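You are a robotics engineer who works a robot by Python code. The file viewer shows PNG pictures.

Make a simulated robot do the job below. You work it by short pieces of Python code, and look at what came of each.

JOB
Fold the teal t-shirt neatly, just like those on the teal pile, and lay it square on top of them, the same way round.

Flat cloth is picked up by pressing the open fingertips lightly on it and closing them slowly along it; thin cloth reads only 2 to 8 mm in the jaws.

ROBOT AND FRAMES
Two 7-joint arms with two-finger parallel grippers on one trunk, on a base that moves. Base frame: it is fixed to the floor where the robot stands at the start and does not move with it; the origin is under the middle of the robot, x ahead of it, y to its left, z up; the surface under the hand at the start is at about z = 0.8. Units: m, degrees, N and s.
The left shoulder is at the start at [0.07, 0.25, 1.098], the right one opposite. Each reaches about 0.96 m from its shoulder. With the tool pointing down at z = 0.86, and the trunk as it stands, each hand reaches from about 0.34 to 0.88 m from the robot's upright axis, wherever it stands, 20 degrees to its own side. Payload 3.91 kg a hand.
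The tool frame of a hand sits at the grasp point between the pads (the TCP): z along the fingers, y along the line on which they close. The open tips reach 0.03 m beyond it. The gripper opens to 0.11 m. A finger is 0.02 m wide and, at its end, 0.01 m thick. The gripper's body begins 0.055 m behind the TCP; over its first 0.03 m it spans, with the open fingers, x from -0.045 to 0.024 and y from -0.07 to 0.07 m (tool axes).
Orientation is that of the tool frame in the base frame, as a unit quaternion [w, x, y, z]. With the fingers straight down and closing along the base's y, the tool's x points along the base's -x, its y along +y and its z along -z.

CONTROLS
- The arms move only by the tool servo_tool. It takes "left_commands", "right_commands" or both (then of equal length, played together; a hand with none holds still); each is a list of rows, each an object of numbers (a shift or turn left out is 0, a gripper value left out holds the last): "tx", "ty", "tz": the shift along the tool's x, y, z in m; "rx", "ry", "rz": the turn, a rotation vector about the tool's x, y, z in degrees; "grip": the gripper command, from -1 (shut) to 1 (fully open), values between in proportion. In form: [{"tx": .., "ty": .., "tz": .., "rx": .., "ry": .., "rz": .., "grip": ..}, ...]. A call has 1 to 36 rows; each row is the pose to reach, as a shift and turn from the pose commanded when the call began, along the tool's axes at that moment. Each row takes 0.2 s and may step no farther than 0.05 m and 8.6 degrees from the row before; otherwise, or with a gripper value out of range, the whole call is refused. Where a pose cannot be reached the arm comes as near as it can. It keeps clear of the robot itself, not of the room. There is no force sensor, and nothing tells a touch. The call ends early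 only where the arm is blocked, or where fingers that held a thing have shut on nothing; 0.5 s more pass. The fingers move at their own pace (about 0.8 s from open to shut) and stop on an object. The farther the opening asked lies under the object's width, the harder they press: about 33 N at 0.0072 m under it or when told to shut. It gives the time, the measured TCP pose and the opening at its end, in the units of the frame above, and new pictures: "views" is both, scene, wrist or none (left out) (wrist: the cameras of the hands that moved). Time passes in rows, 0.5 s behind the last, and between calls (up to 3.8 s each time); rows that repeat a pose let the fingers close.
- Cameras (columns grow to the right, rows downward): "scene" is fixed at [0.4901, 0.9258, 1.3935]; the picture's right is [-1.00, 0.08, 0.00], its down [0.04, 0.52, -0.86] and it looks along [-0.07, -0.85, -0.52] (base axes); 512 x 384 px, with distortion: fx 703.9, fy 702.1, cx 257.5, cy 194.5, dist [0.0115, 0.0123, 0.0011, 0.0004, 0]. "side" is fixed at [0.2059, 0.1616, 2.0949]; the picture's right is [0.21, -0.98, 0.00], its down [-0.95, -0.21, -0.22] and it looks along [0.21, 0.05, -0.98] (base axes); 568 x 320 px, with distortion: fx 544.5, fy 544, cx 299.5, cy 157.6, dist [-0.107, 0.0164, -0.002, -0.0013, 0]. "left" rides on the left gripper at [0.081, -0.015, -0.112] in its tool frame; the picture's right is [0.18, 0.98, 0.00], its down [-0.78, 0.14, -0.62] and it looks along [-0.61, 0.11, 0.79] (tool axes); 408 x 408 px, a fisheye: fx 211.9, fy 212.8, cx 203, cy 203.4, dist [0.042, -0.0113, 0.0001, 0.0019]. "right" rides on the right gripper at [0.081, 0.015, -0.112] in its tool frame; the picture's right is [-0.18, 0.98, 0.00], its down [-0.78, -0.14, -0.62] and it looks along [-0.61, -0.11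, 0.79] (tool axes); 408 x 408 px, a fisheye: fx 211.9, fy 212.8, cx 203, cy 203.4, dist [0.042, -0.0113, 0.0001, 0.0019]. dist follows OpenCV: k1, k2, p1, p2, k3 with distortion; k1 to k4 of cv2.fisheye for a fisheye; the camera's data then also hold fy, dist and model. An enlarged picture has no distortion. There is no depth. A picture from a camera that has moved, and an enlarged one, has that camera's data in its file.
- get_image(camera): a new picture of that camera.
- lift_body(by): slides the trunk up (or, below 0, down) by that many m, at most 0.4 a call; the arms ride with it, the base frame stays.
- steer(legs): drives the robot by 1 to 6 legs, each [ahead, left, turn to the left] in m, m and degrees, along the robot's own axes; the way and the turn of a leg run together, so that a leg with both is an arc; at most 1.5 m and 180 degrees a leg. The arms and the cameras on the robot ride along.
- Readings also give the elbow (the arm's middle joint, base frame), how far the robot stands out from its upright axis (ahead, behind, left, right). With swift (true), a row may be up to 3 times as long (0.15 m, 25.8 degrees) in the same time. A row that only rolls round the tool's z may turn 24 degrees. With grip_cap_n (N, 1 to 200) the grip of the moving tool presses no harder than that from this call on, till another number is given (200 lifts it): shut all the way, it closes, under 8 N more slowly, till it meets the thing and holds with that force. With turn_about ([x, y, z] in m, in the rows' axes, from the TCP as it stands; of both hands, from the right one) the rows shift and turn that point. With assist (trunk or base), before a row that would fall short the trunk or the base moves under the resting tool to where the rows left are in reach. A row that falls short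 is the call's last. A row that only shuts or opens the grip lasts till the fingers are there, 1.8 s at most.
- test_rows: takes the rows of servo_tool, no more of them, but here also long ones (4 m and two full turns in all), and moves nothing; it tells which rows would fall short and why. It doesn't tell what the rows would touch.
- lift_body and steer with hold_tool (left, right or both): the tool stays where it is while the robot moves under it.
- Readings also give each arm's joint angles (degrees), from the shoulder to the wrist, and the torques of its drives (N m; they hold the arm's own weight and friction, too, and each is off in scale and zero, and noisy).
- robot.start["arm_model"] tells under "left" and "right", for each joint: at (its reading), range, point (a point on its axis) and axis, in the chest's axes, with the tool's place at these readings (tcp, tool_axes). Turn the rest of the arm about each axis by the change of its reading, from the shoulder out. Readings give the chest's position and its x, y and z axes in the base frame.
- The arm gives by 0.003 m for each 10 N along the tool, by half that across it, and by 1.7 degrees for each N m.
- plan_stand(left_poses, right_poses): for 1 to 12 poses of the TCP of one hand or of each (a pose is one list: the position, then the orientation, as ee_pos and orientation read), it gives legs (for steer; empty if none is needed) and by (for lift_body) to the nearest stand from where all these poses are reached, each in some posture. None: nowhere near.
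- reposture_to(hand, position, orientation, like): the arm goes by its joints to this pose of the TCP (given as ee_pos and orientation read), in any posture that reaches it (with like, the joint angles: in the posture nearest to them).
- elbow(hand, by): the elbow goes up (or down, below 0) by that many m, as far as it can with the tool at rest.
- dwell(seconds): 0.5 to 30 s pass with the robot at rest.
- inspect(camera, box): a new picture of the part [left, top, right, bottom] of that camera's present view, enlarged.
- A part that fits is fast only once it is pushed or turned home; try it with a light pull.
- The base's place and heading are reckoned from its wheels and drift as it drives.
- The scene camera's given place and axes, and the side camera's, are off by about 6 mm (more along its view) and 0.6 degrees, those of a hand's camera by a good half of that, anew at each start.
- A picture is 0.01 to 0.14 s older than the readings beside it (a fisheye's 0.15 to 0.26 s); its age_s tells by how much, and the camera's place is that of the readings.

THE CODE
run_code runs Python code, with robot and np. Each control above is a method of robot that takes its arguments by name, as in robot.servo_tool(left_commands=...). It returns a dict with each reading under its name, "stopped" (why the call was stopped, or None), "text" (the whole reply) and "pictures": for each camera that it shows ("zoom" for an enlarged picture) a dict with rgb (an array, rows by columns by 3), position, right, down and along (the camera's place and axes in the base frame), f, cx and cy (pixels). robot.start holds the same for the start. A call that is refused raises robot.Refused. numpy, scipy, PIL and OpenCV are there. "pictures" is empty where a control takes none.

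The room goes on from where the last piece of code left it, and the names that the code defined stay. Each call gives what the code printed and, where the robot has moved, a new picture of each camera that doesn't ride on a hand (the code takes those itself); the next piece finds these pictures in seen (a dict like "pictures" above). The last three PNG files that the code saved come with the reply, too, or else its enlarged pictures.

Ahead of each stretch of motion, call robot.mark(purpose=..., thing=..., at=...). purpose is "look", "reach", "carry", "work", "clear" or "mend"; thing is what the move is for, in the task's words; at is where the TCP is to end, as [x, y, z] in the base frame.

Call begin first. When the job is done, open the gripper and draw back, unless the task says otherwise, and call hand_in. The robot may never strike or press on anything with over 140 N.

Request:
begin()

```text
The code runs in /workdir/runs/start0.
clock: 0.0
left_ee_pos: [0.44, 0.5681, 1.1239]
left_orientation: [-0.005, 0.0, 1.0, -0.001]
left_finger_gap: 0.1099
left_joint angles: [3.9, 110.0, 10.8, 98.8, 112.6, -101.2, 12.3]
left_joint torques: [11.82, 24.45, 10.7, -1.76, -0.02, -0.02, 0.26]
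left_elbow: [0.08, 0.6251, 1.24]
right_ee_pos: [0.5761, 0.0139, 1.0609]
right_orientation: [-0.002, -0.001, 1.0, -0.001]
right_finger_gap: 0.1099
right_joint angles: [103.8, 14.8, -85.5, 86.7, -76.9, 98.7, -106.7]
right_joint torques: [22.64, 1.9, 9.71, -2.21, -0.13, -0.7, 0.13]
right_elbow: [0.45, -0.3331, 1.193]
trunk travel left (down, up): [-0.533, 0.407]
robot x, y, heading: [-0.0018, -0.0, -0.1]
stands out: [0.63, 0.29, 0.7, 0.4]
chest position: [0.0036, 0.002, 1.0978]
chest axes: [[1.0, 0.0, -0.0033], [0.0, 1.0, -0.0018], [0.0033, 0.0018, 1.0]]
at 0 s; pictures: scene, side
```

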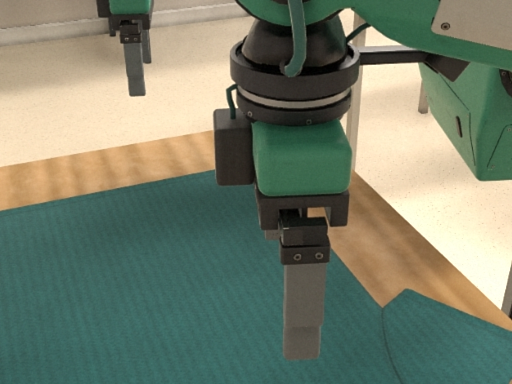

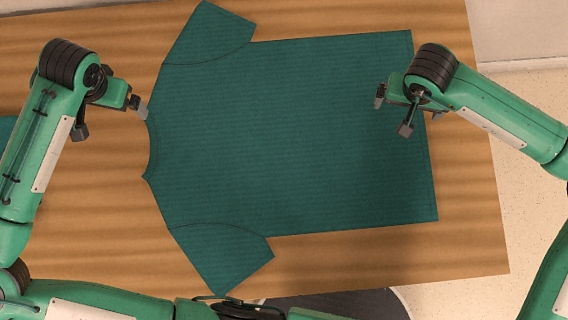

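```python
from PIL import Image
import cv2, json
print(robot.start.keys())
for k,v in robot.start.items():
    if k not in('pictures',): print(k, v)
P={}
for c in ['left','right','side','scene']:
    r=robot.get_image(camera=c)
    p=r['pictures'][c]
    P[c]=p
    print(c,{k:v for k,v in p.items() if k!='rgb'})
for c in ['left','right','side']:
    im=Image.fromarray(P[c]['rgb']); im.resize((im.width*2,im.height*2),Image.LANCZOS).save(f'{c}.png')
```

```text
dict_keys(['stopped', 'text', 'clock', 'left_ee_pos', 'left_orientation', 'left_finger_gap', 'left_joint angles', 'left_joint torques', 'left_elbow', 'right_ee_pos', 'right_orientation', 'right_finger_gap', 'right_joint angles', 'right_joint torques', 'right_elbow', 'trunk travel left (down, up)', 'robot x, y, heading', 'stands out', 'chest position', 'chest axes', 'pictures', 'arm_model'])
stopped None
text clock: 0.0
left_ee_pos: [0.44, 0.5681, 1.1239]
left_orientation: [-0.005, 0.0, 1.0, -0.001]
left_finger_gap: 0.1099
left_joint angles: [3.9, 110.0, 10.8, 98.8, 112.6, -101.2, 12.3]
left_joint torques: [11.82, 24.45, 10.7, -1.76, -0.02, -0.02, 0.26]
left_elbow: [0.08, 0.6251, 1.24]
right_ee_pos: [0.5761, 0.0139, 1.0609]
right_orientation: [-0.002, -0.001, 1.0, -0.001]
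right_finger_gap: 0.1099
right_joint angles: [103.8, 14.8, -85.5, 86.7, -76.9, 98.7, -106.7]
right_joint torques: [22.64, 1.9, 9.71, -2.21, -0.13, -0.7, 0.13]
right_elbow: [0.45, -0.3331, 1.193]
trunk travel left (down, up): [-0.533, 0.407]
robot x, y, heading: [-0.0018, -0.0, -0.1]
stands out: [0.63, 0.29, 0.7, 0.4]
chest position: [0.0036, 0.002, 1.0978]
chest axes: [[1.0, 0.0, -0.0033], [0.0, 1.0, -0.0018], [0.0033, 0.0018, 1.0]]
clock 0.0
left_ee_pos [0.44, 0.5681, 1.1239]
left_orientation [-0.005, 0.0, 1.0, -0.001]
left_finger_gap 0.1099
left_joint angles [3.9, 110.0, 10.8, 98.8, 112.6, -101.2, 12.3]
left_joint torques [11.82, 24.45, 10.7, -1.76, -0.02, -0.02, 0.26]
left_elbow [0.08, 0.6251, 1.24]
right_ee_pos [0.5761, 0.0139, 1.0609]
right_orientation [-0.002, -0.001, 1.0, -0.001]
right_finger_gap 0.1099
right_joint angles [103.8, 14.8, -85.5, 86.7, -76.9, 98.7, -106.7]
right_joint torques [22.64, 1.9, 9.71, -2.21, -0.13, -0.7, 0.13]
right_elbow [0.45, -0.3331, 1.193]
trunk travel left (down, up) [-0.533, 0.407]
robot x, y, heading [-0.0018, -0.0, -0.1]
stands out [0.63, 0.29, 0.7, 0.4]
chest position [0.0036, 0.002, 1.0978]
chest axes [[1.0, 0.0, -0.0033], [0.0, 1.0, -0.0018], [0.0033, 0.0018, 1.0]]
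arm_model {'left': {'at': [3.93, 110.03, 10.81, 98.82, 112.56, -101.23, 12.26], 'range': [[-66.0, 170.0], [-23.0, 147.0], [-147.0, 147.0], [2.0, 144.0], [-164.0, 164.0], [-115.0, 115.0], [-172.0, 172.0]], 'point': [[0.0663, 0.1724, 0.0009], [0.0663, 0.248, 0.001], [0.0634, 0.3607, 0.0422], [0.0758, 0.6222, 0.1433], [0.1919, 0.616, 0.1734], [0.4333, 0.5637, 0.2214], [0.4331, 0.5637, 0.1664]], 'axis': [[0.0, -1.0, -0.0018], [0.9974, -0.0001, 0.0718], [0.0246, -0.9389, -0.3433], [0.2534, 0.3381, -0.9063], [-0.9594, 0.2079, -0.1907], [-0.2117, -0.9773, -0.0004], [0.004, -0.0013, 1.0]], 'slides': [False, False, False, False, False, False, False], 'tcp': [0.4325, 0.5639, 0.0314], 'tool_axes': [[-1.0, -0.0007, 0.004], [-0.0007, 1.0, 0.0013], [-0.004, 0.0013, -1.0]]}, 'right': {'at': [103.78, 14.79, -85.46, 86.73, -76.94, 98.66, -106.66], 'range': [[-66.0, 170.0], [-23.0, 147.0], [-147.0, 147.0], [2.0, 144.0], [-164.0, 164.0], [-115.0, 115.0], [-172.0, 172.0]], 'point': [[0.0663, -0.1764, 0.0002], [0.0663, -0.252, 0.0001], [0.1789, -0.2827, 0.028], [0.4462, -0.335, 0.0961], [0.4979, -0.229, 0.1187], [0.5686, 0.0093, 0.1572], [0.5687, 0.0095, 0.1022]], 'axis': [[0.0, -1.0, -0.0018], [0.2414, 0.0018, -0.9704], [0.9383, -0.2556, 0.2329], [-0.2603, -0.0783, 0.9624], [0.281, 0.9474, 0.1531], [-0.9587, 0.2845, -0.0012], [0.0019, 0.0021, -1.0]], 'slides': [False, False, False, False, False, False, False], 'tcp': [0.569, 0.0097, -0.0328], 'tool_axes': [[-1.0, -0.0022, -0.0019], [-0.0023, 1.0, 0.0021], [0.0019, 0.0021, -1.0]]}}
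left {'position': array([0.3605, 0.5527, 1.2369]), 'right': array([-1.800e-01,  9.837e-01,  3.000e-04]), 'down': array([0.7821, 0.1429, 0.6064]), 'along': array([ 0.5965,  0.1093, -0.7951]), 'f': 211.9, 'cx': 203.0, 'cy': 203.4, 'fy': 212.8, 'dist': array([ 0.042 , -0.0113,  0.0001,  0.0019]), 'model': 'fisheye', 'age_s': 0.221}
right {'position': array([0.4974, 0.0272, 1.1735]), 'right': array([ 0.175 ,  0.9846, -0.0021]), 'down': array([ 0.7793, -0.1372,  0.6114]), 'along': array([ 0.6017, -0.1086, -0.7913]), 'f': 211.9, 'cx': 203.0, 'cy': 203.4, 'fy': 212.8, 'dist': array([ 0.042 , -0.0113,  0.0001,  0.0019]), 'model': 'fisheye', 'age_s': 0.226}
side {'position': array([0.2059, 0.1616, 2.0949]), 'right': array([ 0.2128, -0.9771,  0.    ]), 'down': array([-0.9532, -0.2076, -0.2198]), 'along': array([ 0.2148,  0.0468, -0.9755]), 'f': 544.5, 'cx': 299.5, 'cy': 157.6, 'fy': 544.0, 'dist': array([-0.107 ,  0.0164, -0.002 , -0.0013,  0.    ]), 'model': 'radial', 'age_s': 0.093}
scene {'position': array([0.4901, 0.9258, 1.3935]), 'right': array([-0.9971,  0.0763,  0.    ]), 'down': array([ 0.0394,  0.5155, -0.856 ]), 'along': array([-0.0653, -0.8535, -0.517 ]), 'f': 703.9, 'cx': 257.5, 'cy': 194.5, 'fy': 702.1, 'dist': array([0.0115, 0.0123, 0.0011, 0.0004, 0.    ]), 'model': 'radial', 'age_s': 0.113}
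at 0 s; pictures: left.png, right.png, side.png
```

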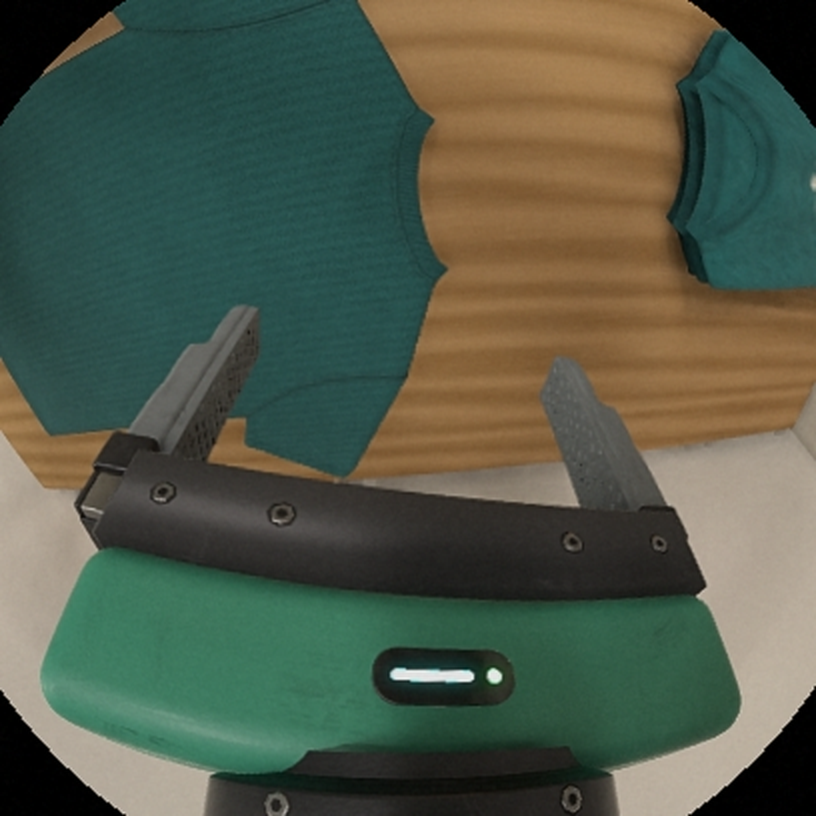

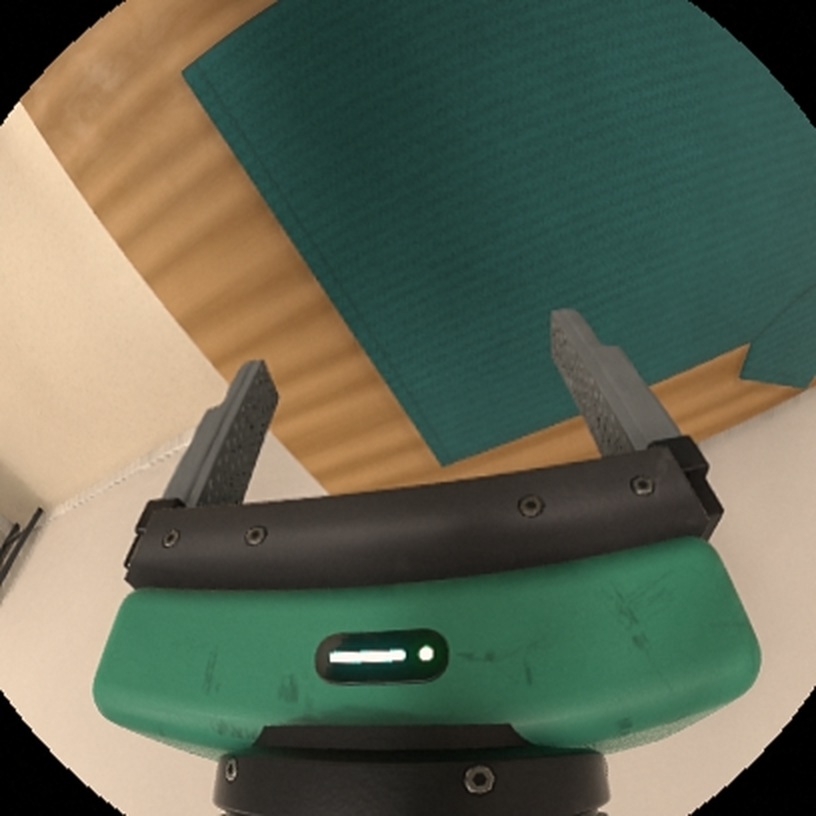

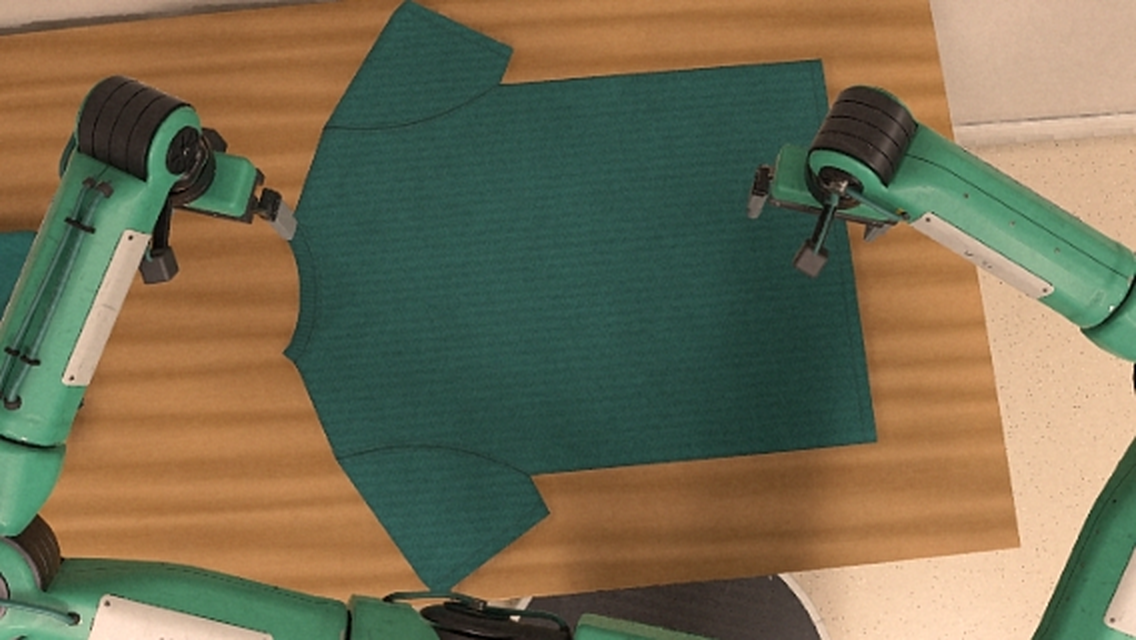

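```python
from PIL import ImageDraw
def proj(p,X):
    X=np.asarray(X,float); sh=X.shape[:-1]
    d=X.reshape(-1,3)-p['position']
    x=d@p['right'];y=d@p['down'];z=d@p['along']
    fy=p.get('fy',p['f']); m=p.get('model',None); D=p.get('dist',None)
    if m=='fisheye':
        r=np.hypot(x,y); th=np.arctan2(r,z)
        td=th*(1+D[0]*th**2+D[1]*th**4+D[2]*th**6+D[3]*th**8)
        u=td*x/np.maximum(r,1e-9); v=td*y/np.maximum(r,1e-9)
    else:
        a=x/z;b=y/z
        if D is not None and len(D)>=4:
            r2=a*a+b*b; k=1+D[0]*r2+D[1]*r2**2+(D[4] if len(D)>4 else 0)*r2**3
            u=a*k+2*D[2]*a*b+D[3]*(r2+2*a*a); v=b*k+D[2]*(r2+2*b*b)+2*D[3]*a*b
            u=np.where(r2>1.5,1e3,u)
        else: u,v=a,b
        u=np.where(z<=0,1e3,u)
    return np.stack([u*p['f']+p['cx'],v*fy+p['cy']],-1).reshape(*sh,2)
def ray(p,uv):
    fy=p.get('fy',p['f']); m=p.get('model',None); D=p.get('dist',None)
    u=(uv[0]-p['cx'])/p['f']; v=(uv[1]-p['cy'])/fy
    if m=='fisheye':
        td=np.hypot(u,v); th=td
        for i in range(30): th=td/(1+D[0]*th**2+D[1]*th**4+D[2]*th**6+D[3]*th**8)
        c=np.array([np.sin(th)*u/max(td,1e-9),np.sin(th)*v/max(td,1e-9),np.cos(th)])
    else:
        if D is not None and len(D)>=4:
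            a,b=u,v
            for i in range(30):
                r2=a*a+b*b; k=1+D[0]*r2+D[1]*r2**2+(D[4] if len(D)>4 else 0)*r2**3
                a=(u-(2*D[2]*a*b+D[3]*(r2+2*a*a)))/k; b=(v-(D[2]*(r2+2*b*b)+2*D[3]*a*b))/k
            u,v=a,b
        c=np.array([u,v,1.])
    d=c[0]*p['right']+c[1]*p['down']+c[2]*p['along']
    return d/np.linalg.norm(d)
def onz(p,uv,z=0.8):
    d=ray(p,uv); t=(z-p['position'][2])/d[2]; return p['position']+t*d
def tri(obs):
    A=np.zeros((3,3));b=np.zeros(3)
    for p,uv in obs:
        d=ray(p,uv);M=np.eye(3)-np.outer(d,d);A+=M;b+=M@p['position']
    X=np.linalg.solve(A,b)
    return X,[np.round(np.linalg.norm(np.cross(X-p['position'],ray(p,uv))),4) for p,uv in obs]
def ortho(p,z=0.8,xr=(0.1,1.0),yr=(-0.3,1.2),s=800,name=None,grid=0.1,marks=None):
    xs=np.arange(xr[1],xr[0],-1/s); ys=np.arange(yr[1],yr[0],-1/s)
    Y,X=np.meshgrid(ys,xs); uv=proj(p,np.stack([X,Y,np.full_like(X,z)],-1)).astype(np.float32)
    im=cv2.remap(p['rgb'],uv[...,0],uv[...,1],cv2.INTER_CUBIC)
    I=Image.fromarray(im)
    if grid:
        d=ImageDraw.Draw(I,'RGBA')
        for x in np.arange(np.ceil(xr[0]/grid)*grid,xr[1],grid):
            r=(xr[1]-x)*s; d.line([(0,r),(I.width,r)],fill=(255,255,255,60)); d.text((2,r),f'{x:.2f}',fill=(255,255,0))
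        for y in np.arange(np.ceil(yr[0]/grid)*grid,yr[1],grid):
            c=(yr[1]-y)*s; d.line([(c,0),(c,I.height)],fill=(255,255,255,60)); d.text((c+2,2),f'{y:.2f}',fill=(255,255,0))
        if marks is not None:
            for m in marks:
                r=(xr[1]-m[0])*s;c=(yr[1]-m[1])*s; d.ellipse([c-3,r-3,c+3,r+3],outline=(255,0,0))
    if name: I.save(name)
    return I
ortho(P['side'],name='o1.png');ortho(P['left'],name='o2.png');ortho(P['right'],name='o3.png')
```

```text
at 0 s; pictures: o1.png, o2.png, o3.png
```

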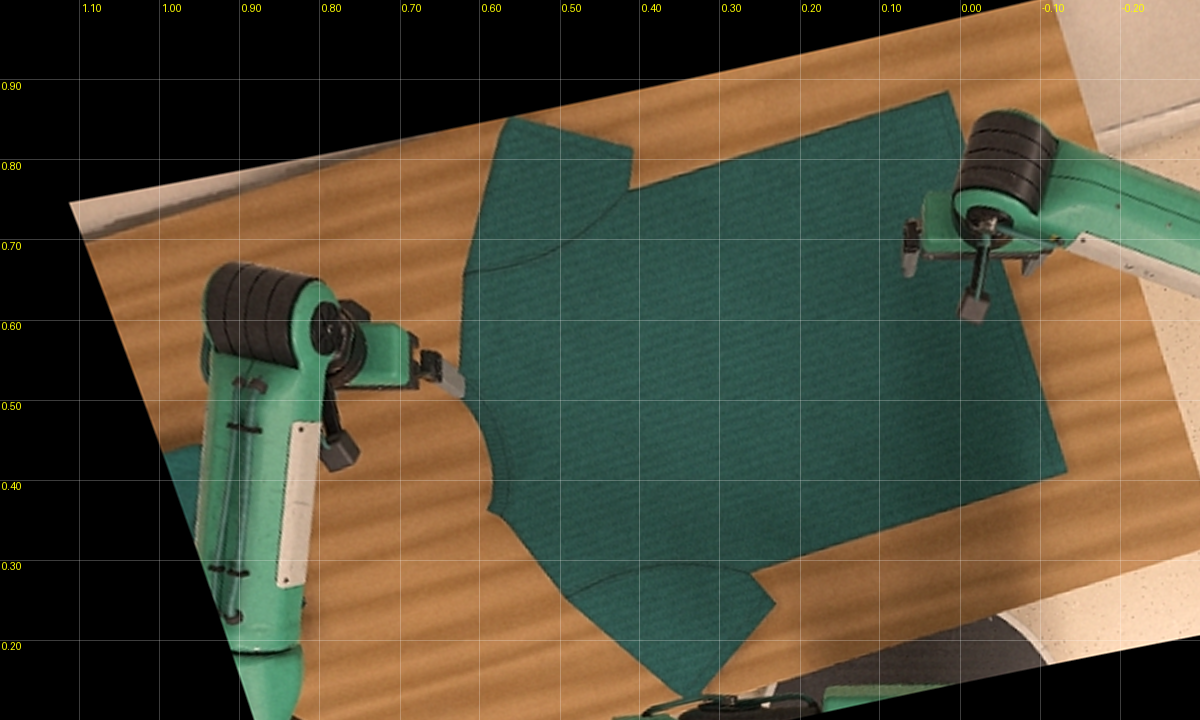

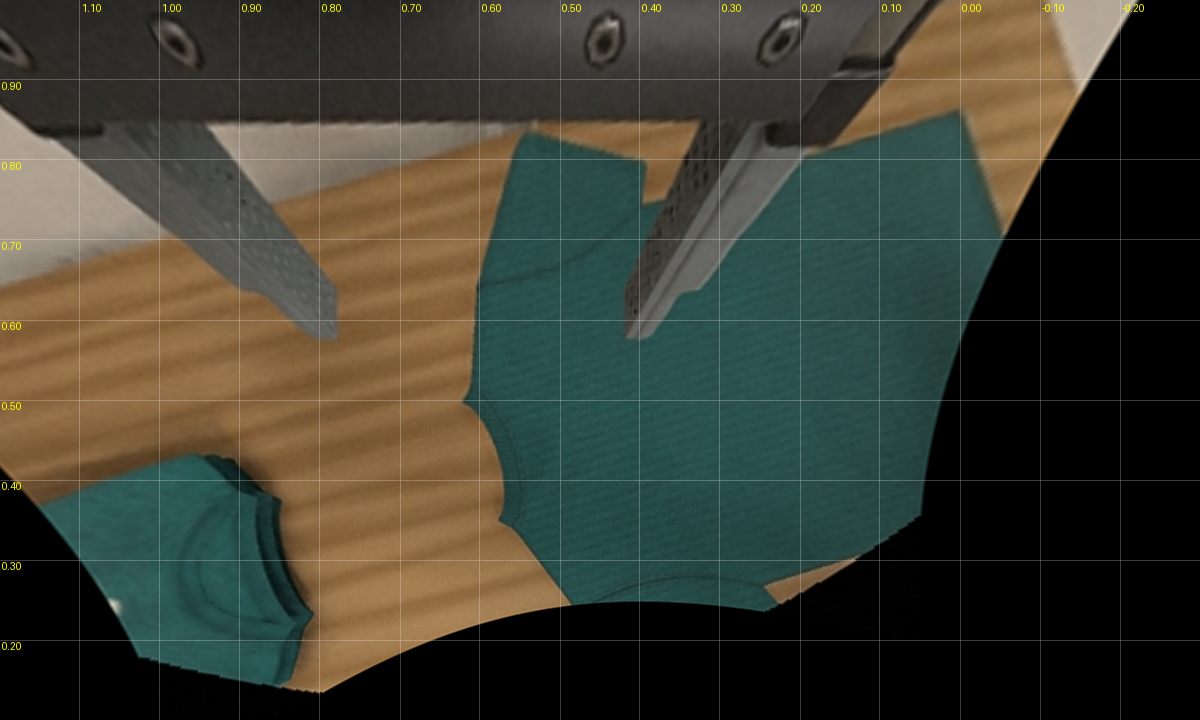

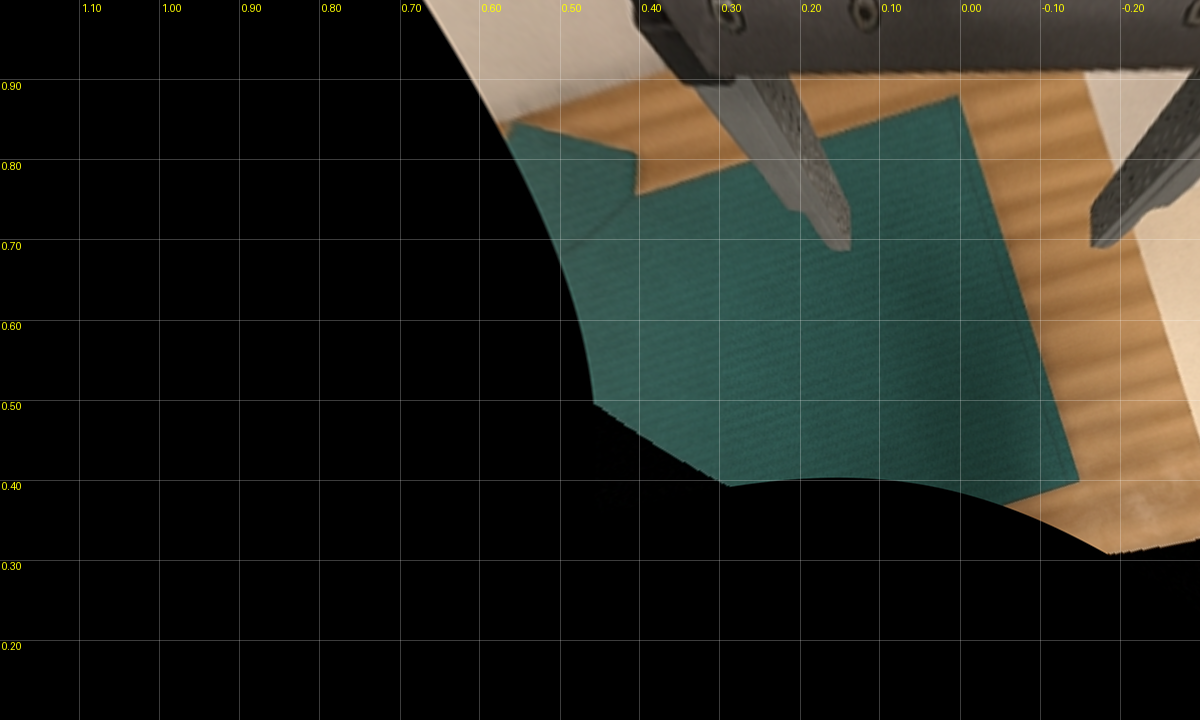

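```python
r=robot.inspect(camera='left',box=[308,0,408,160]); Z1=r['pictures']['zoom']
print({k:v for k,v in Z1.items() if k!='rgb'},Z1['rgb'].shape)
r=robot.inspect(camera='left',box=[150,30,270,150]); Z2=r['pictures']['zoom']
r=robot.inspect(camera='side',box=[0,80,190,220]); Z3=r['pictures']['zoom']
```

```text
{'position': array([0.3605, 0.5527, 1.2369]), 'right': array([-1.800e-01,  9.837e-01,  3.000e-04]), 'down': array([0.7821, 0.1429, 0.6064]), 'along': array([ 0.5965,  0.1093, -0.7951]), 'f': 212.3, 'cx': -47.5, 'cy': 455.1, 'age_s': 0.221} (408, 408, 3)
at 0 s; pictures: 006_zoom.png, 007_zoom.png, 008_zoom.png
```

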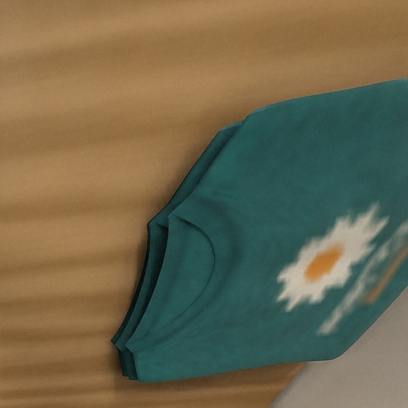

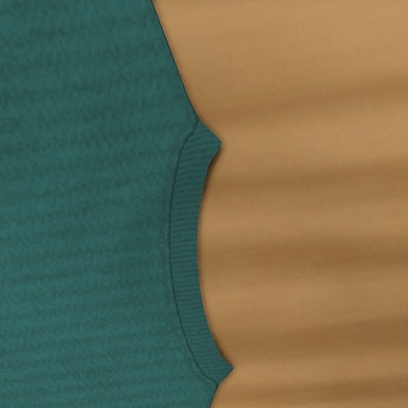

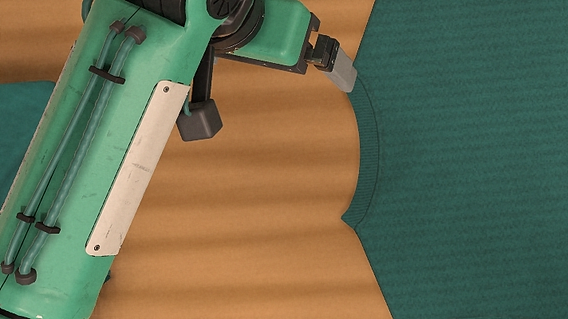

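```python
ZZ=[]
for b in ([330,0,408,160],[340,0,408,100],[340,60,408,160]):
    r=robot.inspect(camera='left',box=b); z=r['pictures']['zoom']; ZZ.append(z); print(z['f'],z['cx'],z['cy'])
ortho(ZZ[0],z=0.83,xr=(0,0.6),yr=(0.7,1.4),s=1200,name='o1.png',grid=0.05)
Image.fromarray(ZZ[0]['rgb']).resize((816,816),Image.LANCZOS).save('o2.png')
Image.fromarray(ZZ[1]['rgb']).resize((816,816),Image.LANCZOS).save('o3.png')
```

```text
213.3 -49.6 457.2
265.6 -161.7 569.3
213.9 -50.9 458.5
at 0 s; pictures: o1.png, o2.png, o3.png
```

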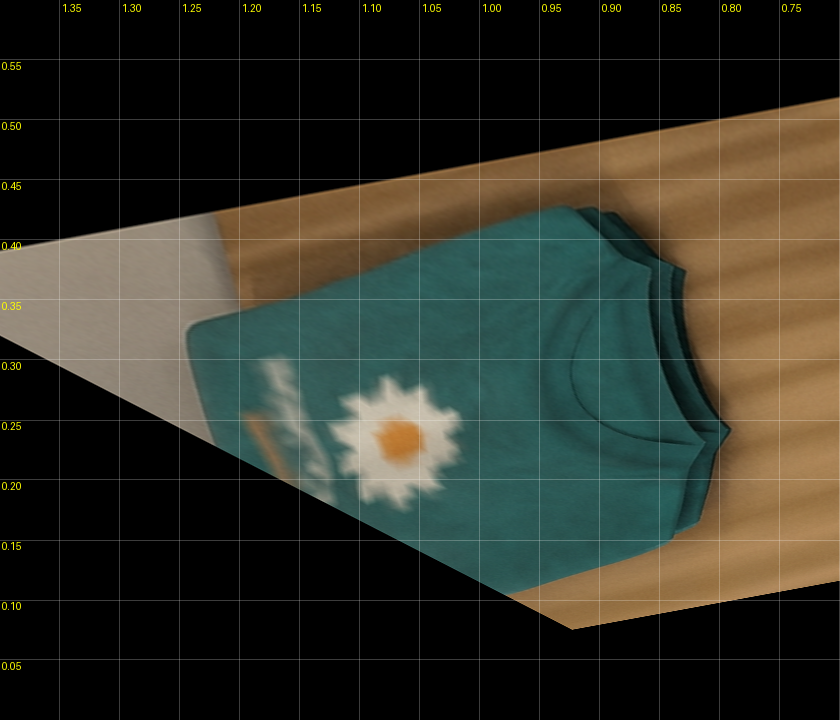

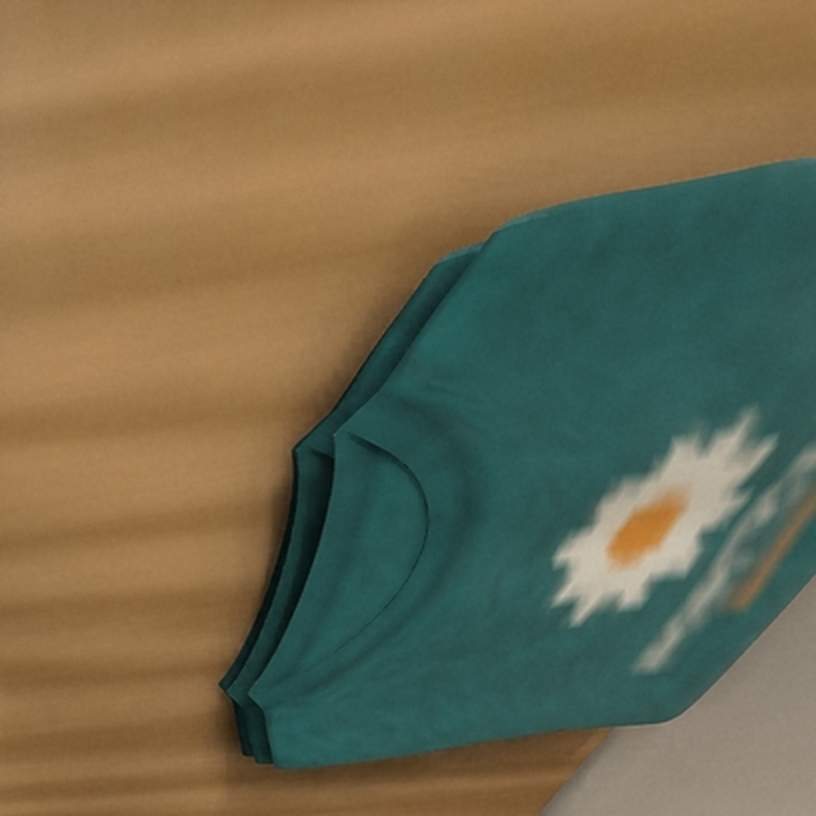

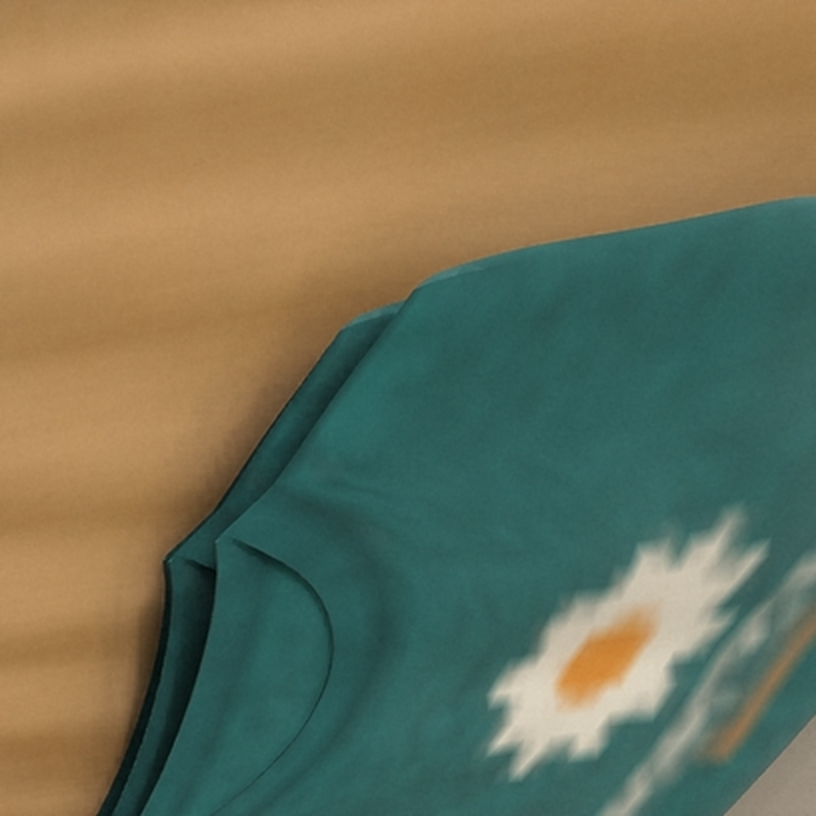

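```python
approx={'hemF':(0.875,0.005),'hemN':(0.40,-0.145),'pitF':(0.755,0.405),'pitN':(0.275,0.25),'slvF1':(0.805,0.40),'slvF2':(0.845,0.555),'slvN1':(0.235,0.22),'slvN2':(0.115,0.325),'colF':(0.50,0.62),'colN':(0.355,0.58),'shF':(0.65,0.61),'shN':(0.245,0.485)}
def zoomat(cam,X,half=20):
    p=robot.get_image(camera=cam)['pictures'][cam]
    uv=proj(p,np.array(X)); H,W=p['rgb'].shape[:2]
    b=[max(0,uv[0]-half),max(0,uv[1]-half),min(W,uv[0]+half),min(H,uv[1]+half)]
    if b[2]-b[0]<8 or b[3]-b[1]<8: return None
    return robot.inspect(camera=cam,box=[int(round(v)) for v in b])['pictures']['zoom']
ZC={}
for cam in ['side','left','right','scene']:
    tiles=[]
    for k,a in approx.items():
        try: z=zoomat(cam,[a[0],a[1],0.8],half=30)
        except Exception as e: z=None
        if z is None: tiles.append(Image.new('RGB',(300,300))); continue
        ZC[cam,k]=z
        I=ortho(z,xr=(a[0]-0.05,a[0]+0.05),yr=(a[1]-0.05,a[1]+0.05),s=3000,grid=None)
        ImageDraw.Draw(I).text((5,5),k,fill=(255,255,0))
        tiles.append(I.resize((300,300)))
    M=Image.new('RGB',(1200,900))
    for i,t in enumerate(tiles): M.paste(t,((i%4)*300,(i//4)*300))
    M.save(f't_{cam}.png')
    if cam=='right': break
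```

```text
at 0 s; pictures: t_side.png, t_left.png, t_right.png
```

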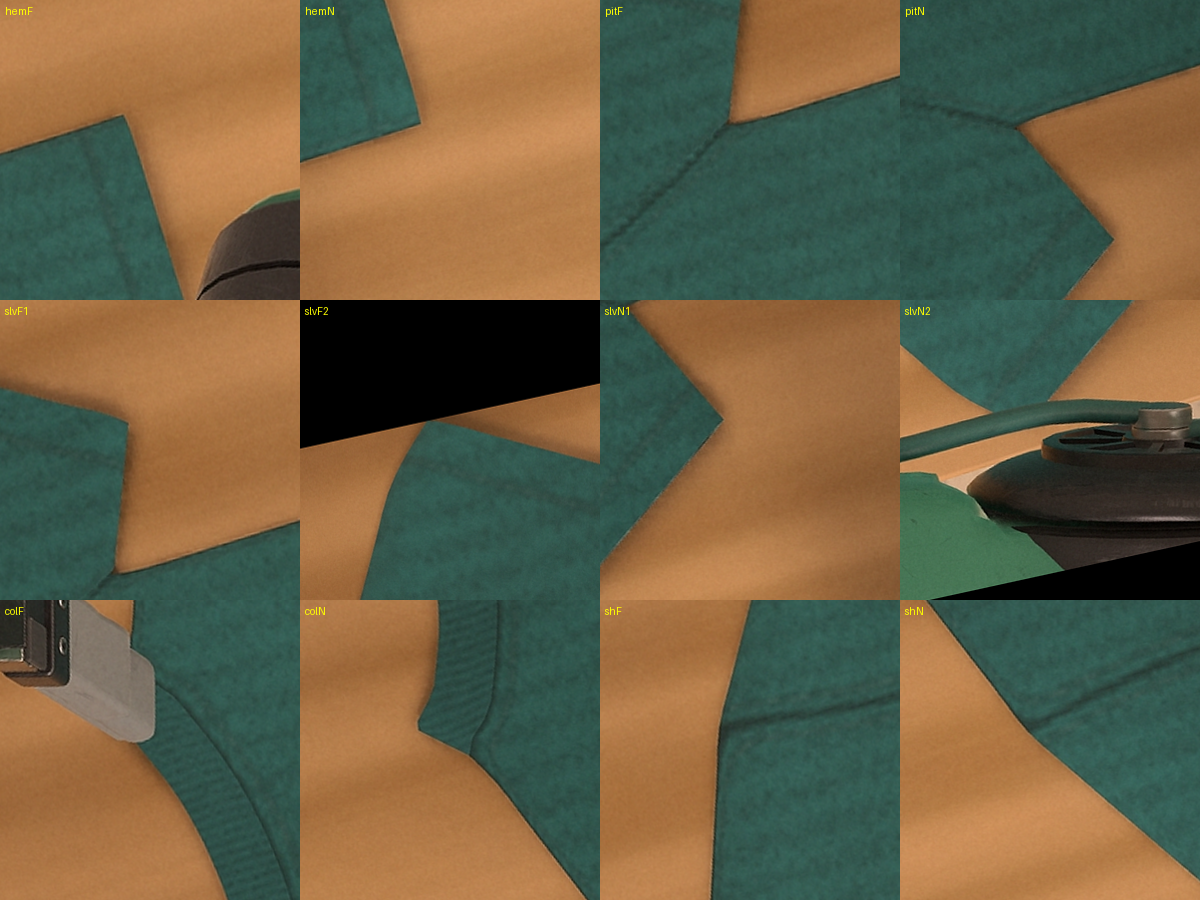

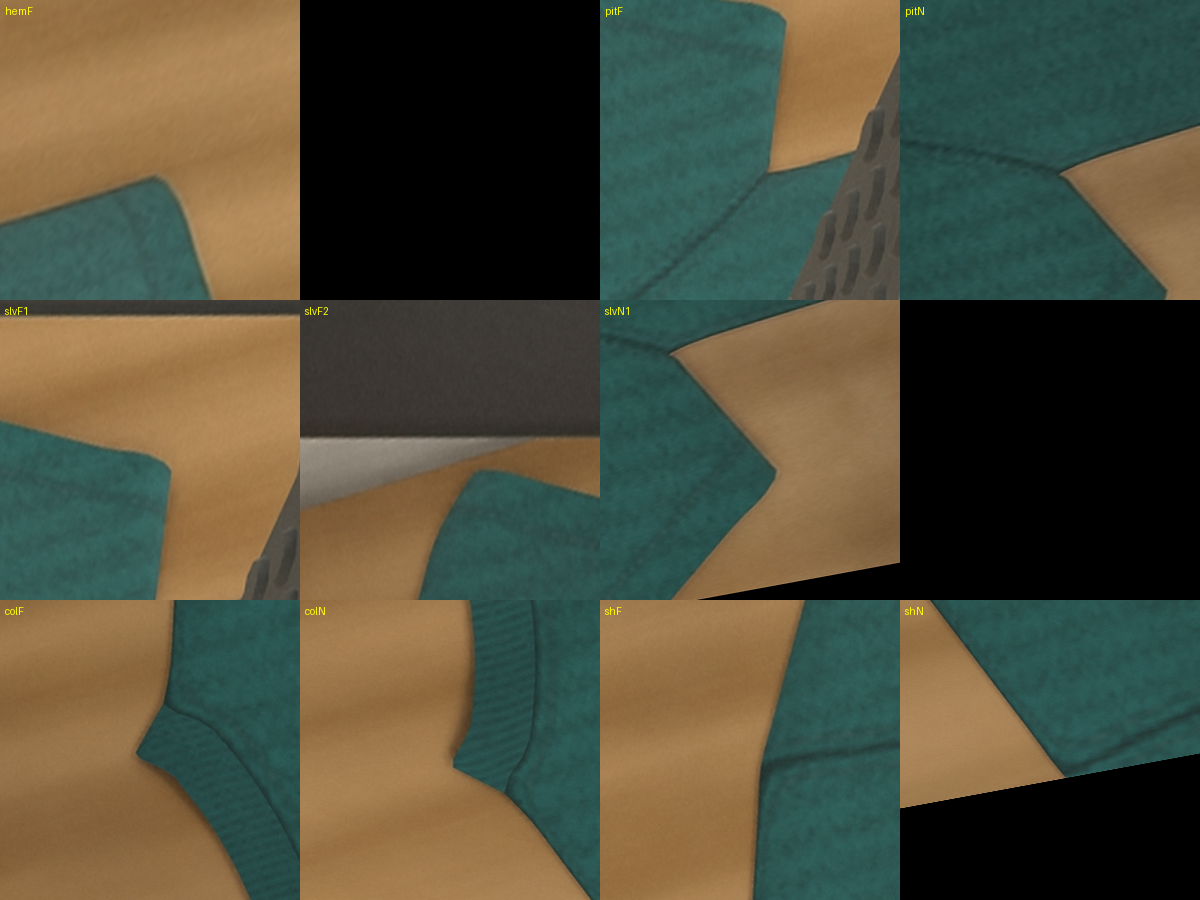

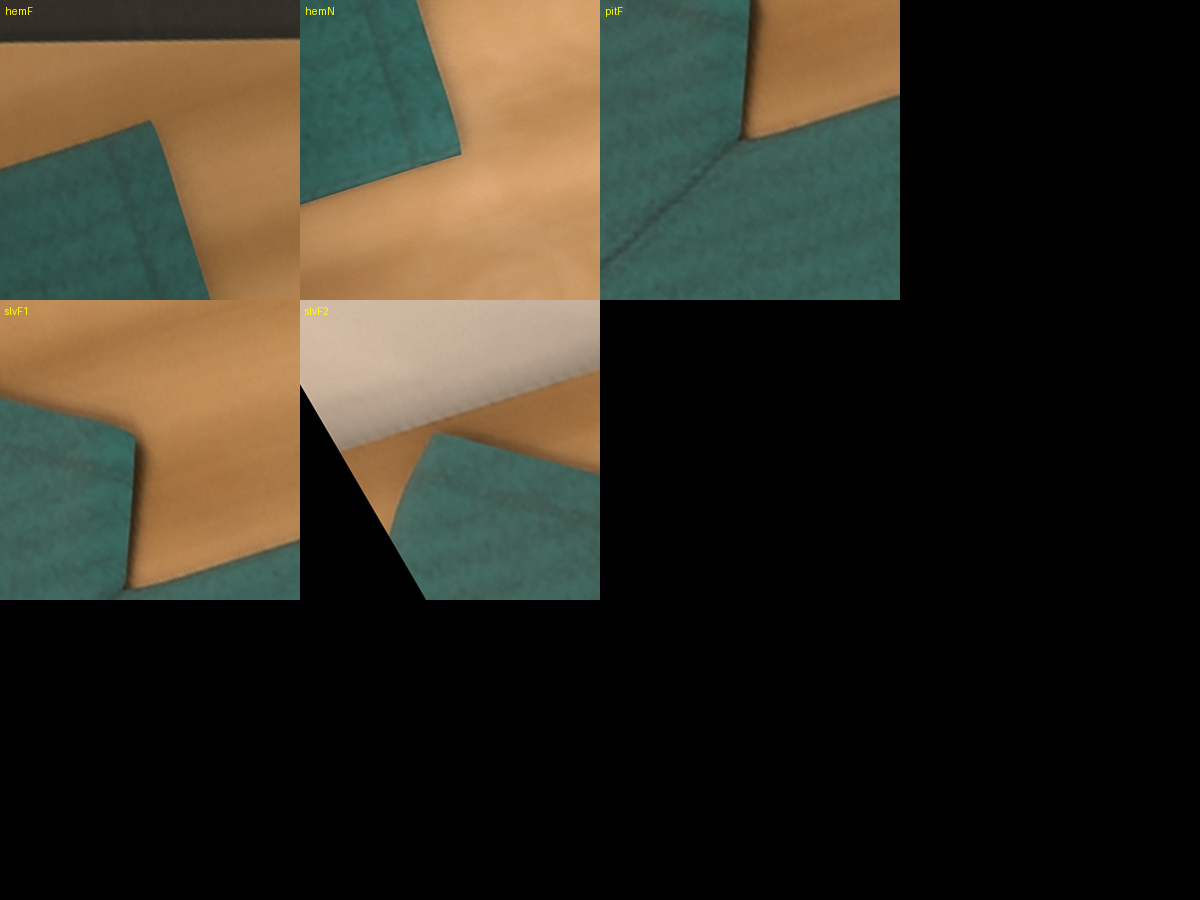

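```python
tiles=[]
for k,a in approx.items():
    try: z=zoomat('scene',[a[0],a[1],0.8],half=45)
    except Exception as e: z=None
    if z is None: tiles.append(Image.new('RGB',(300,300))); continue
    ZC['scene',k]=z
    I=ortho(z,xr=(a[0]-0.05,a[0]+0.05),yr=(a[1]-0.05,a[1]+0.05),s=3000,grid=None)
    ImageDraw.Draw(I).text((5,5),k,fill=(255,255,0))
    tiles.append(I.resize((300,300)))
M=Image.new('RGB',(1200,900))
for i,t in enumerate(tiles): M.paste(t,((i%4)*300,(i//4)*300))
M.save('t_scene.png')
ortho(P['scene'],name='o1.png')
```

```text
at 0 s; pictures: t_scene.png, o1.png
```

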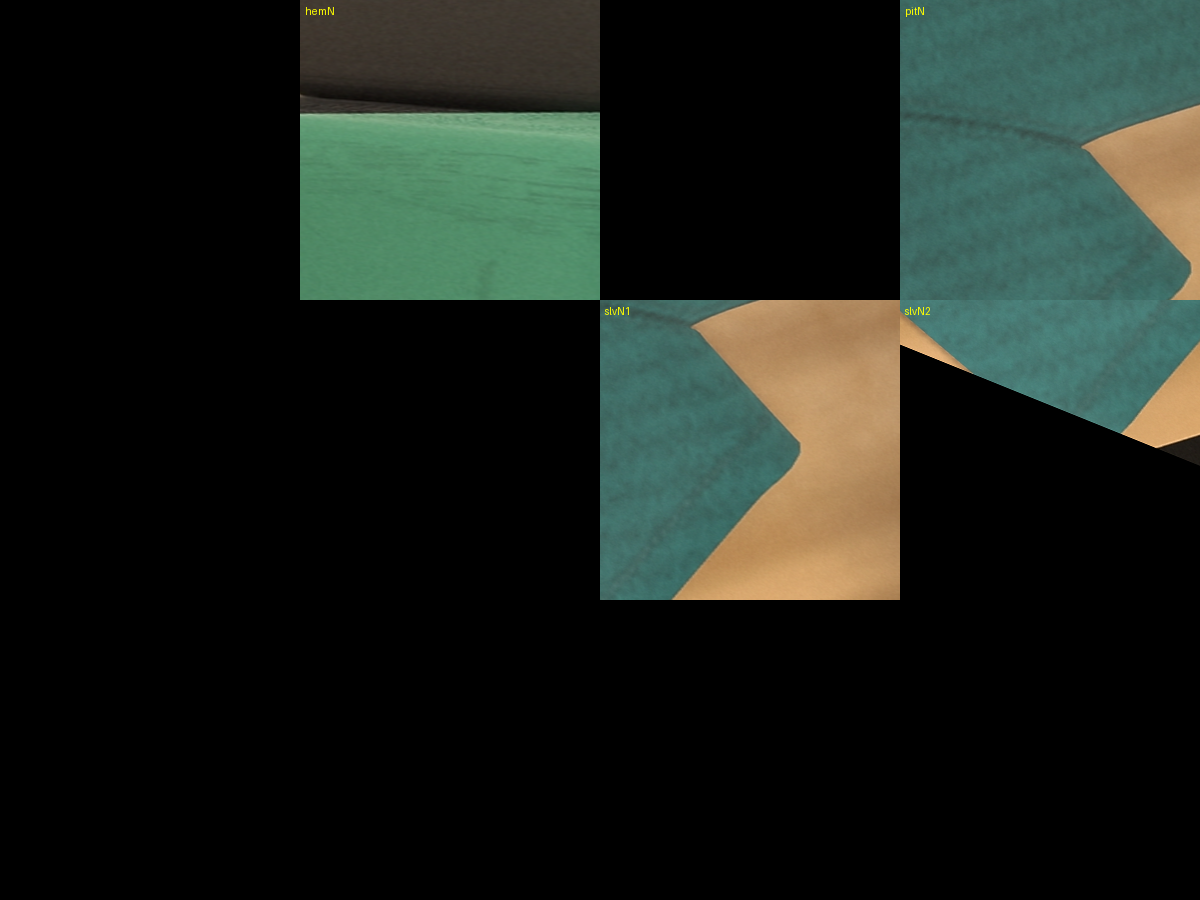

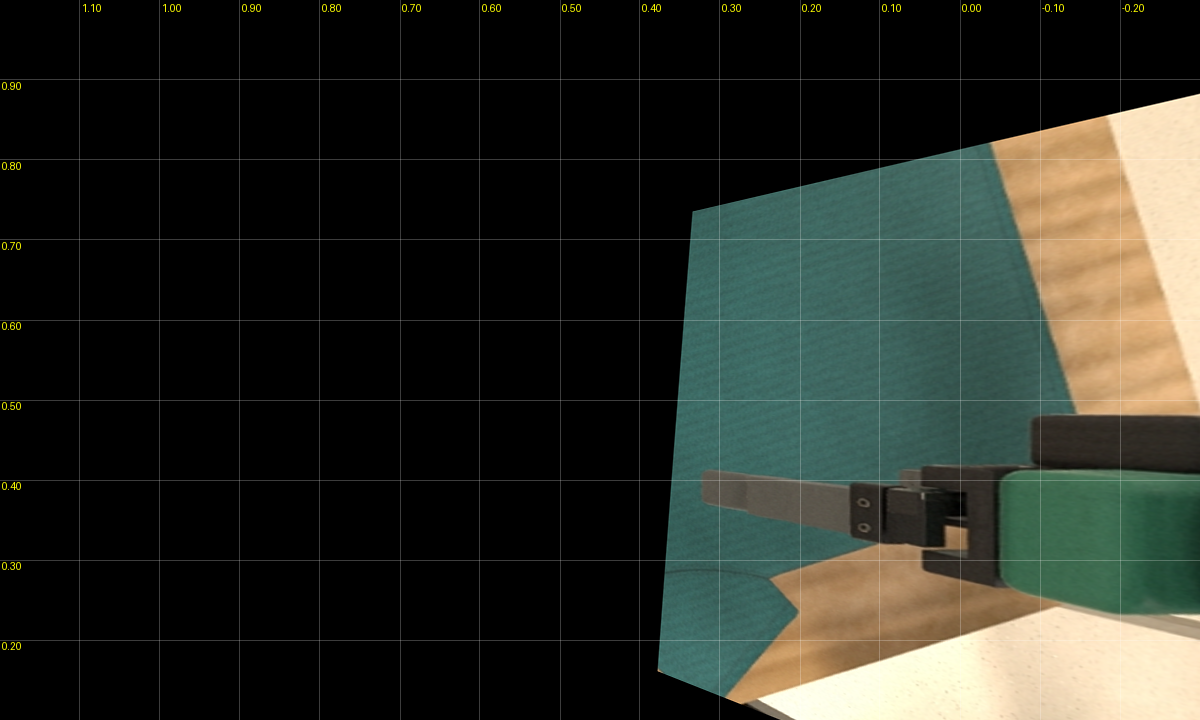

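```python
from scipy.spatial.transform import Rotation as Rot
from scipy.optimize import least_squares
keys=list(approx)
T={'side':{'hemF':(124,115),'hemN':(421,124),'pitF':(730,124),'pitN':(1019,126),'slvF1':(128,423),'slvF2':(432,420),'slvN1':(724,419),'colN':(418,729),'shF':(720,728),'shN':(1028,729)},
'left':{'hemF':(157,176),'pitF':(769,173),'pitN':(1061,173),'slvF1':(171,469),'slvF2':(478,470),'slvN1':(777,471),'colF':(136,754),'colN':(453,766),'shF':(761,768),'shN':(1065,776)},
'right':{'hemF':(151,120),'hemN':(462,154),'pitF':(744,139),'slvF1':(136,436),'slvF2':(435,432)},
'scene':{'pitN':(1082,147),'slvN1':(800,444)}}
obs=[]
for cam in T:
    for k,(c,r) in T[cam].items():
        a=approx[k]; X=np.array([a[0]+0.05-(r%300)/3000,a[1]+0.05-(c%300)/3000,0.8])
        p=P[cam]; d=X-p['position']; obs.append((cam,k,d/np.linalg.norm(d)))
cams=['side','left','right','scene']
sig={'side':(0.006,0.6),'scene':(0.006,0.6),'left':(0.004,0.4),'right':(0.004,0.4)}
def res(v):
    z=v[0]; pts=v[1:25].reshape(12,2); cp=v[25:].reshape(4,6); out=[]
    for cam,k,d in obs:
        c=cp[cams.index(cam)]; dd=Rot.from_rotvec(np.radians(c[3:])).apply(d); o=P[cam]['position']+c[:3]
        X=o+dd*(z-o[2])/dd[2]; out+=list((X[:2]-pts[keys.index(k)])/0.001)
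    for i,cam in enumerate(cams): out+=list(cp[i,:3]/sig[cam][0]*1.5)+list(cp[i,3:]/sig[cam][1]*1.5)
    return np.array(out)
v0=np.r_[0.8,np.array([approx[k] for k in keys]).ravel(),np.zeros(24)]
s=least_squares(res,v0,x_scale='jac'); v=s.x
C=np.linalg.pinv(s.jac.T@s.jac)
print('z',v[0],np.sqrt(C[0,0]),'cost',s.cost)
PT={k:v[1:25].reshape(12,2)[i] for i,k in enumerate(keys)}
for k in keys: print(k,PT[k].round(4))
print(v[25:].reshape(4,6).round(4))
CP={c:v[25:].reshape(4,6)[i] for i,c in enumerate(cams)}
for a,b in [('hemF','hemN'),('pitF','pitN'),('shF','shN'),('colF','colN'),('pitF','hemF'),('pitN','hemN')]:
    d=PT[a]-PT[b]; print(a,b,np.linalg.norm(d).round(4),np.degrees(np.arctan2(d[1],d[0])).round(2))
```

```text
z 0.8086210989698015 0.0029287899037137278 cost 10.392928815593413
hemF [0.8732 0.0056]
hemN [ 0.3999 -0.1428]
pitF [0.7514 0.3996]
pitN [0.2759 0.2515]
slvF1 [0.8017 0.3954]
slvF2 [0.8417 0.5472]
slvN1 [0.2378 0.2178]
slvN2 [  4573.4783 -21958.7165]
colF [0.5023 0.6237]
colN [0.355 0.578]
shF [0.6466 0.6062]
shN [0.2451 0.4808]
[[-3.000e-04 -2.800e-03  1.000e-04 -2.689e-01  2.932e-01 -7.650e-02]
 [ 1.100e-03  4.000e-04  8.000e-04 -1.008e-01 -6.357e-01  1.847e-01]
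 [-5.000e-04  9.000e-04 -7.000e-04  7.230e-02  1.051e-01 -1.000e-01]
 [-1.100e-03 -2.000e-04 -2.000e-04  9.470e-02  5.400e-03 -1.919e-01]]
hemF hemN 0.496 17.4
pitF pitN 0.498 17.3
shF shN 0.4206 17.34
colF colN 0.1543 17.23
pitF hemF 0.4124 107.18
pitN hemN 0.4133 107.46
at 0 s; pictures: none, as the robot has not moved
```

```python
TH=np.radians(17.35); U=np.array([np.cos(TH),np.sin(TH),0]); V=np.array([-np.sin(TH),np.cos(TH),0]); O=np.r_[(PT['hemF']+PT['hemN'])/2,0]
def W(u,v,z): return O+u*U+v*V+np.array([0,0,z])
def S(X):
    X=np.r_[X,0][:3] if len(X)==2 else np.asarray(X); d=X-O; return np.array([d@U,d@V,X[2]])
for k in keys: print(k,S(PT[k]).round(3))
print('robot',S([0,0,0]))
def fix(p,cam):
    q=dict(p); c=CP[cam]; R=Rot.from_rotvec(np.radians(c[3:]))
    q['position']=p['position']+c[:3]
    for k in('right','down','along'): q[k]=R.apply(p[k])
    return q
def sortho(p,z=0.806,ur=(-0.45,0.45),vr=(-0.2,0.95),s=1000,name=None,grid=0.1,lines=None):
    us=np.arange(ur[1],ur[0],-1/s); vs=np.arange(vr[1],vr[0],-1/s)
    VV,UU=np.meshgrid(vs,us); X=O+UU[...,None]*U+VV[...,None]*V+np.array([0,0,z])
    uv=proj(p,X).astype(np.float32)
    I=Image.fromarray(cv2.remap(p['rgb'],uv[...,0],uv[...,1],cv2.INTER_CUBIC))
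    d=ImageDraw.Draw(I,'RGBA')
    if grid:
        for x in np.arange(np.ceil(ur[0]/grid)*grid,ur[1],grid):
            r=(ur[1]-x)*s; d.line([(0,r),(I.width,r)],fill=(255,255,255,45)); d.text((2,r),f'{x:.2f}',fill=(255,255,0))
        for y in np.arange(np.ceil(vr[0]/grid)*grid,vr[1],grid):
            c=(vr[1]-y)*s; d.line([(c,0),(c,I.height)],fill=(255,255,255,45)); d.text((c+2,2),f'{y:.2f}',fill=(255,255,0))
    for L in (lines or []): d.line([((vr[1]-b)*s,(ur[1]-a)*s) for a,b in L],fill=(255,60,60,200))
    if name: I.save(name)
    return I
sortho(fix(P['side'],'side'),ur=(-0.6,0.45),vr=(-0.25,1.1),s=900,name='o1.png')
z=robot.inspect(camera='scene',box=[320,0,512,330])['pictures']['zoom']; Image.fromarray(z['rgb']).resize((1024,768),Image.LANCZOS).save('o2.png'); ZS=z
z=robot.inspect(camera='side',box=[150,230,450,320])['pictures']['zoom']; Image.fromarray(z['rgb']).resize((1136,640),Image.LANCZOS).save('o3.png')
```

```text
hemF [0.248 0.    0.   ]
hemN [-0.248 -0.     0.   ]
pitF [0.249 0.413 0.   ]
pitN [-0.249  0.413  0.   ]
slvF1 [0.296 0.394 0.   ]
slvF2 [0.379 0.527 0.   ]
slvN1 [-0.295  0.392  0.   ]
slvN2 [ -2183.462 -22323.208      0.   ]
colF [0.078 0.701 0.   ]
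colN [-0.076  0.701  0.   ]
shF [0.211 0.641 0.   ]
shN [-0.21   0.641  0.   ]
robot [-0.5871237   0.25530536  0.        ]
at 0 s; pictures: o1.png, o2.png, o3.png
```

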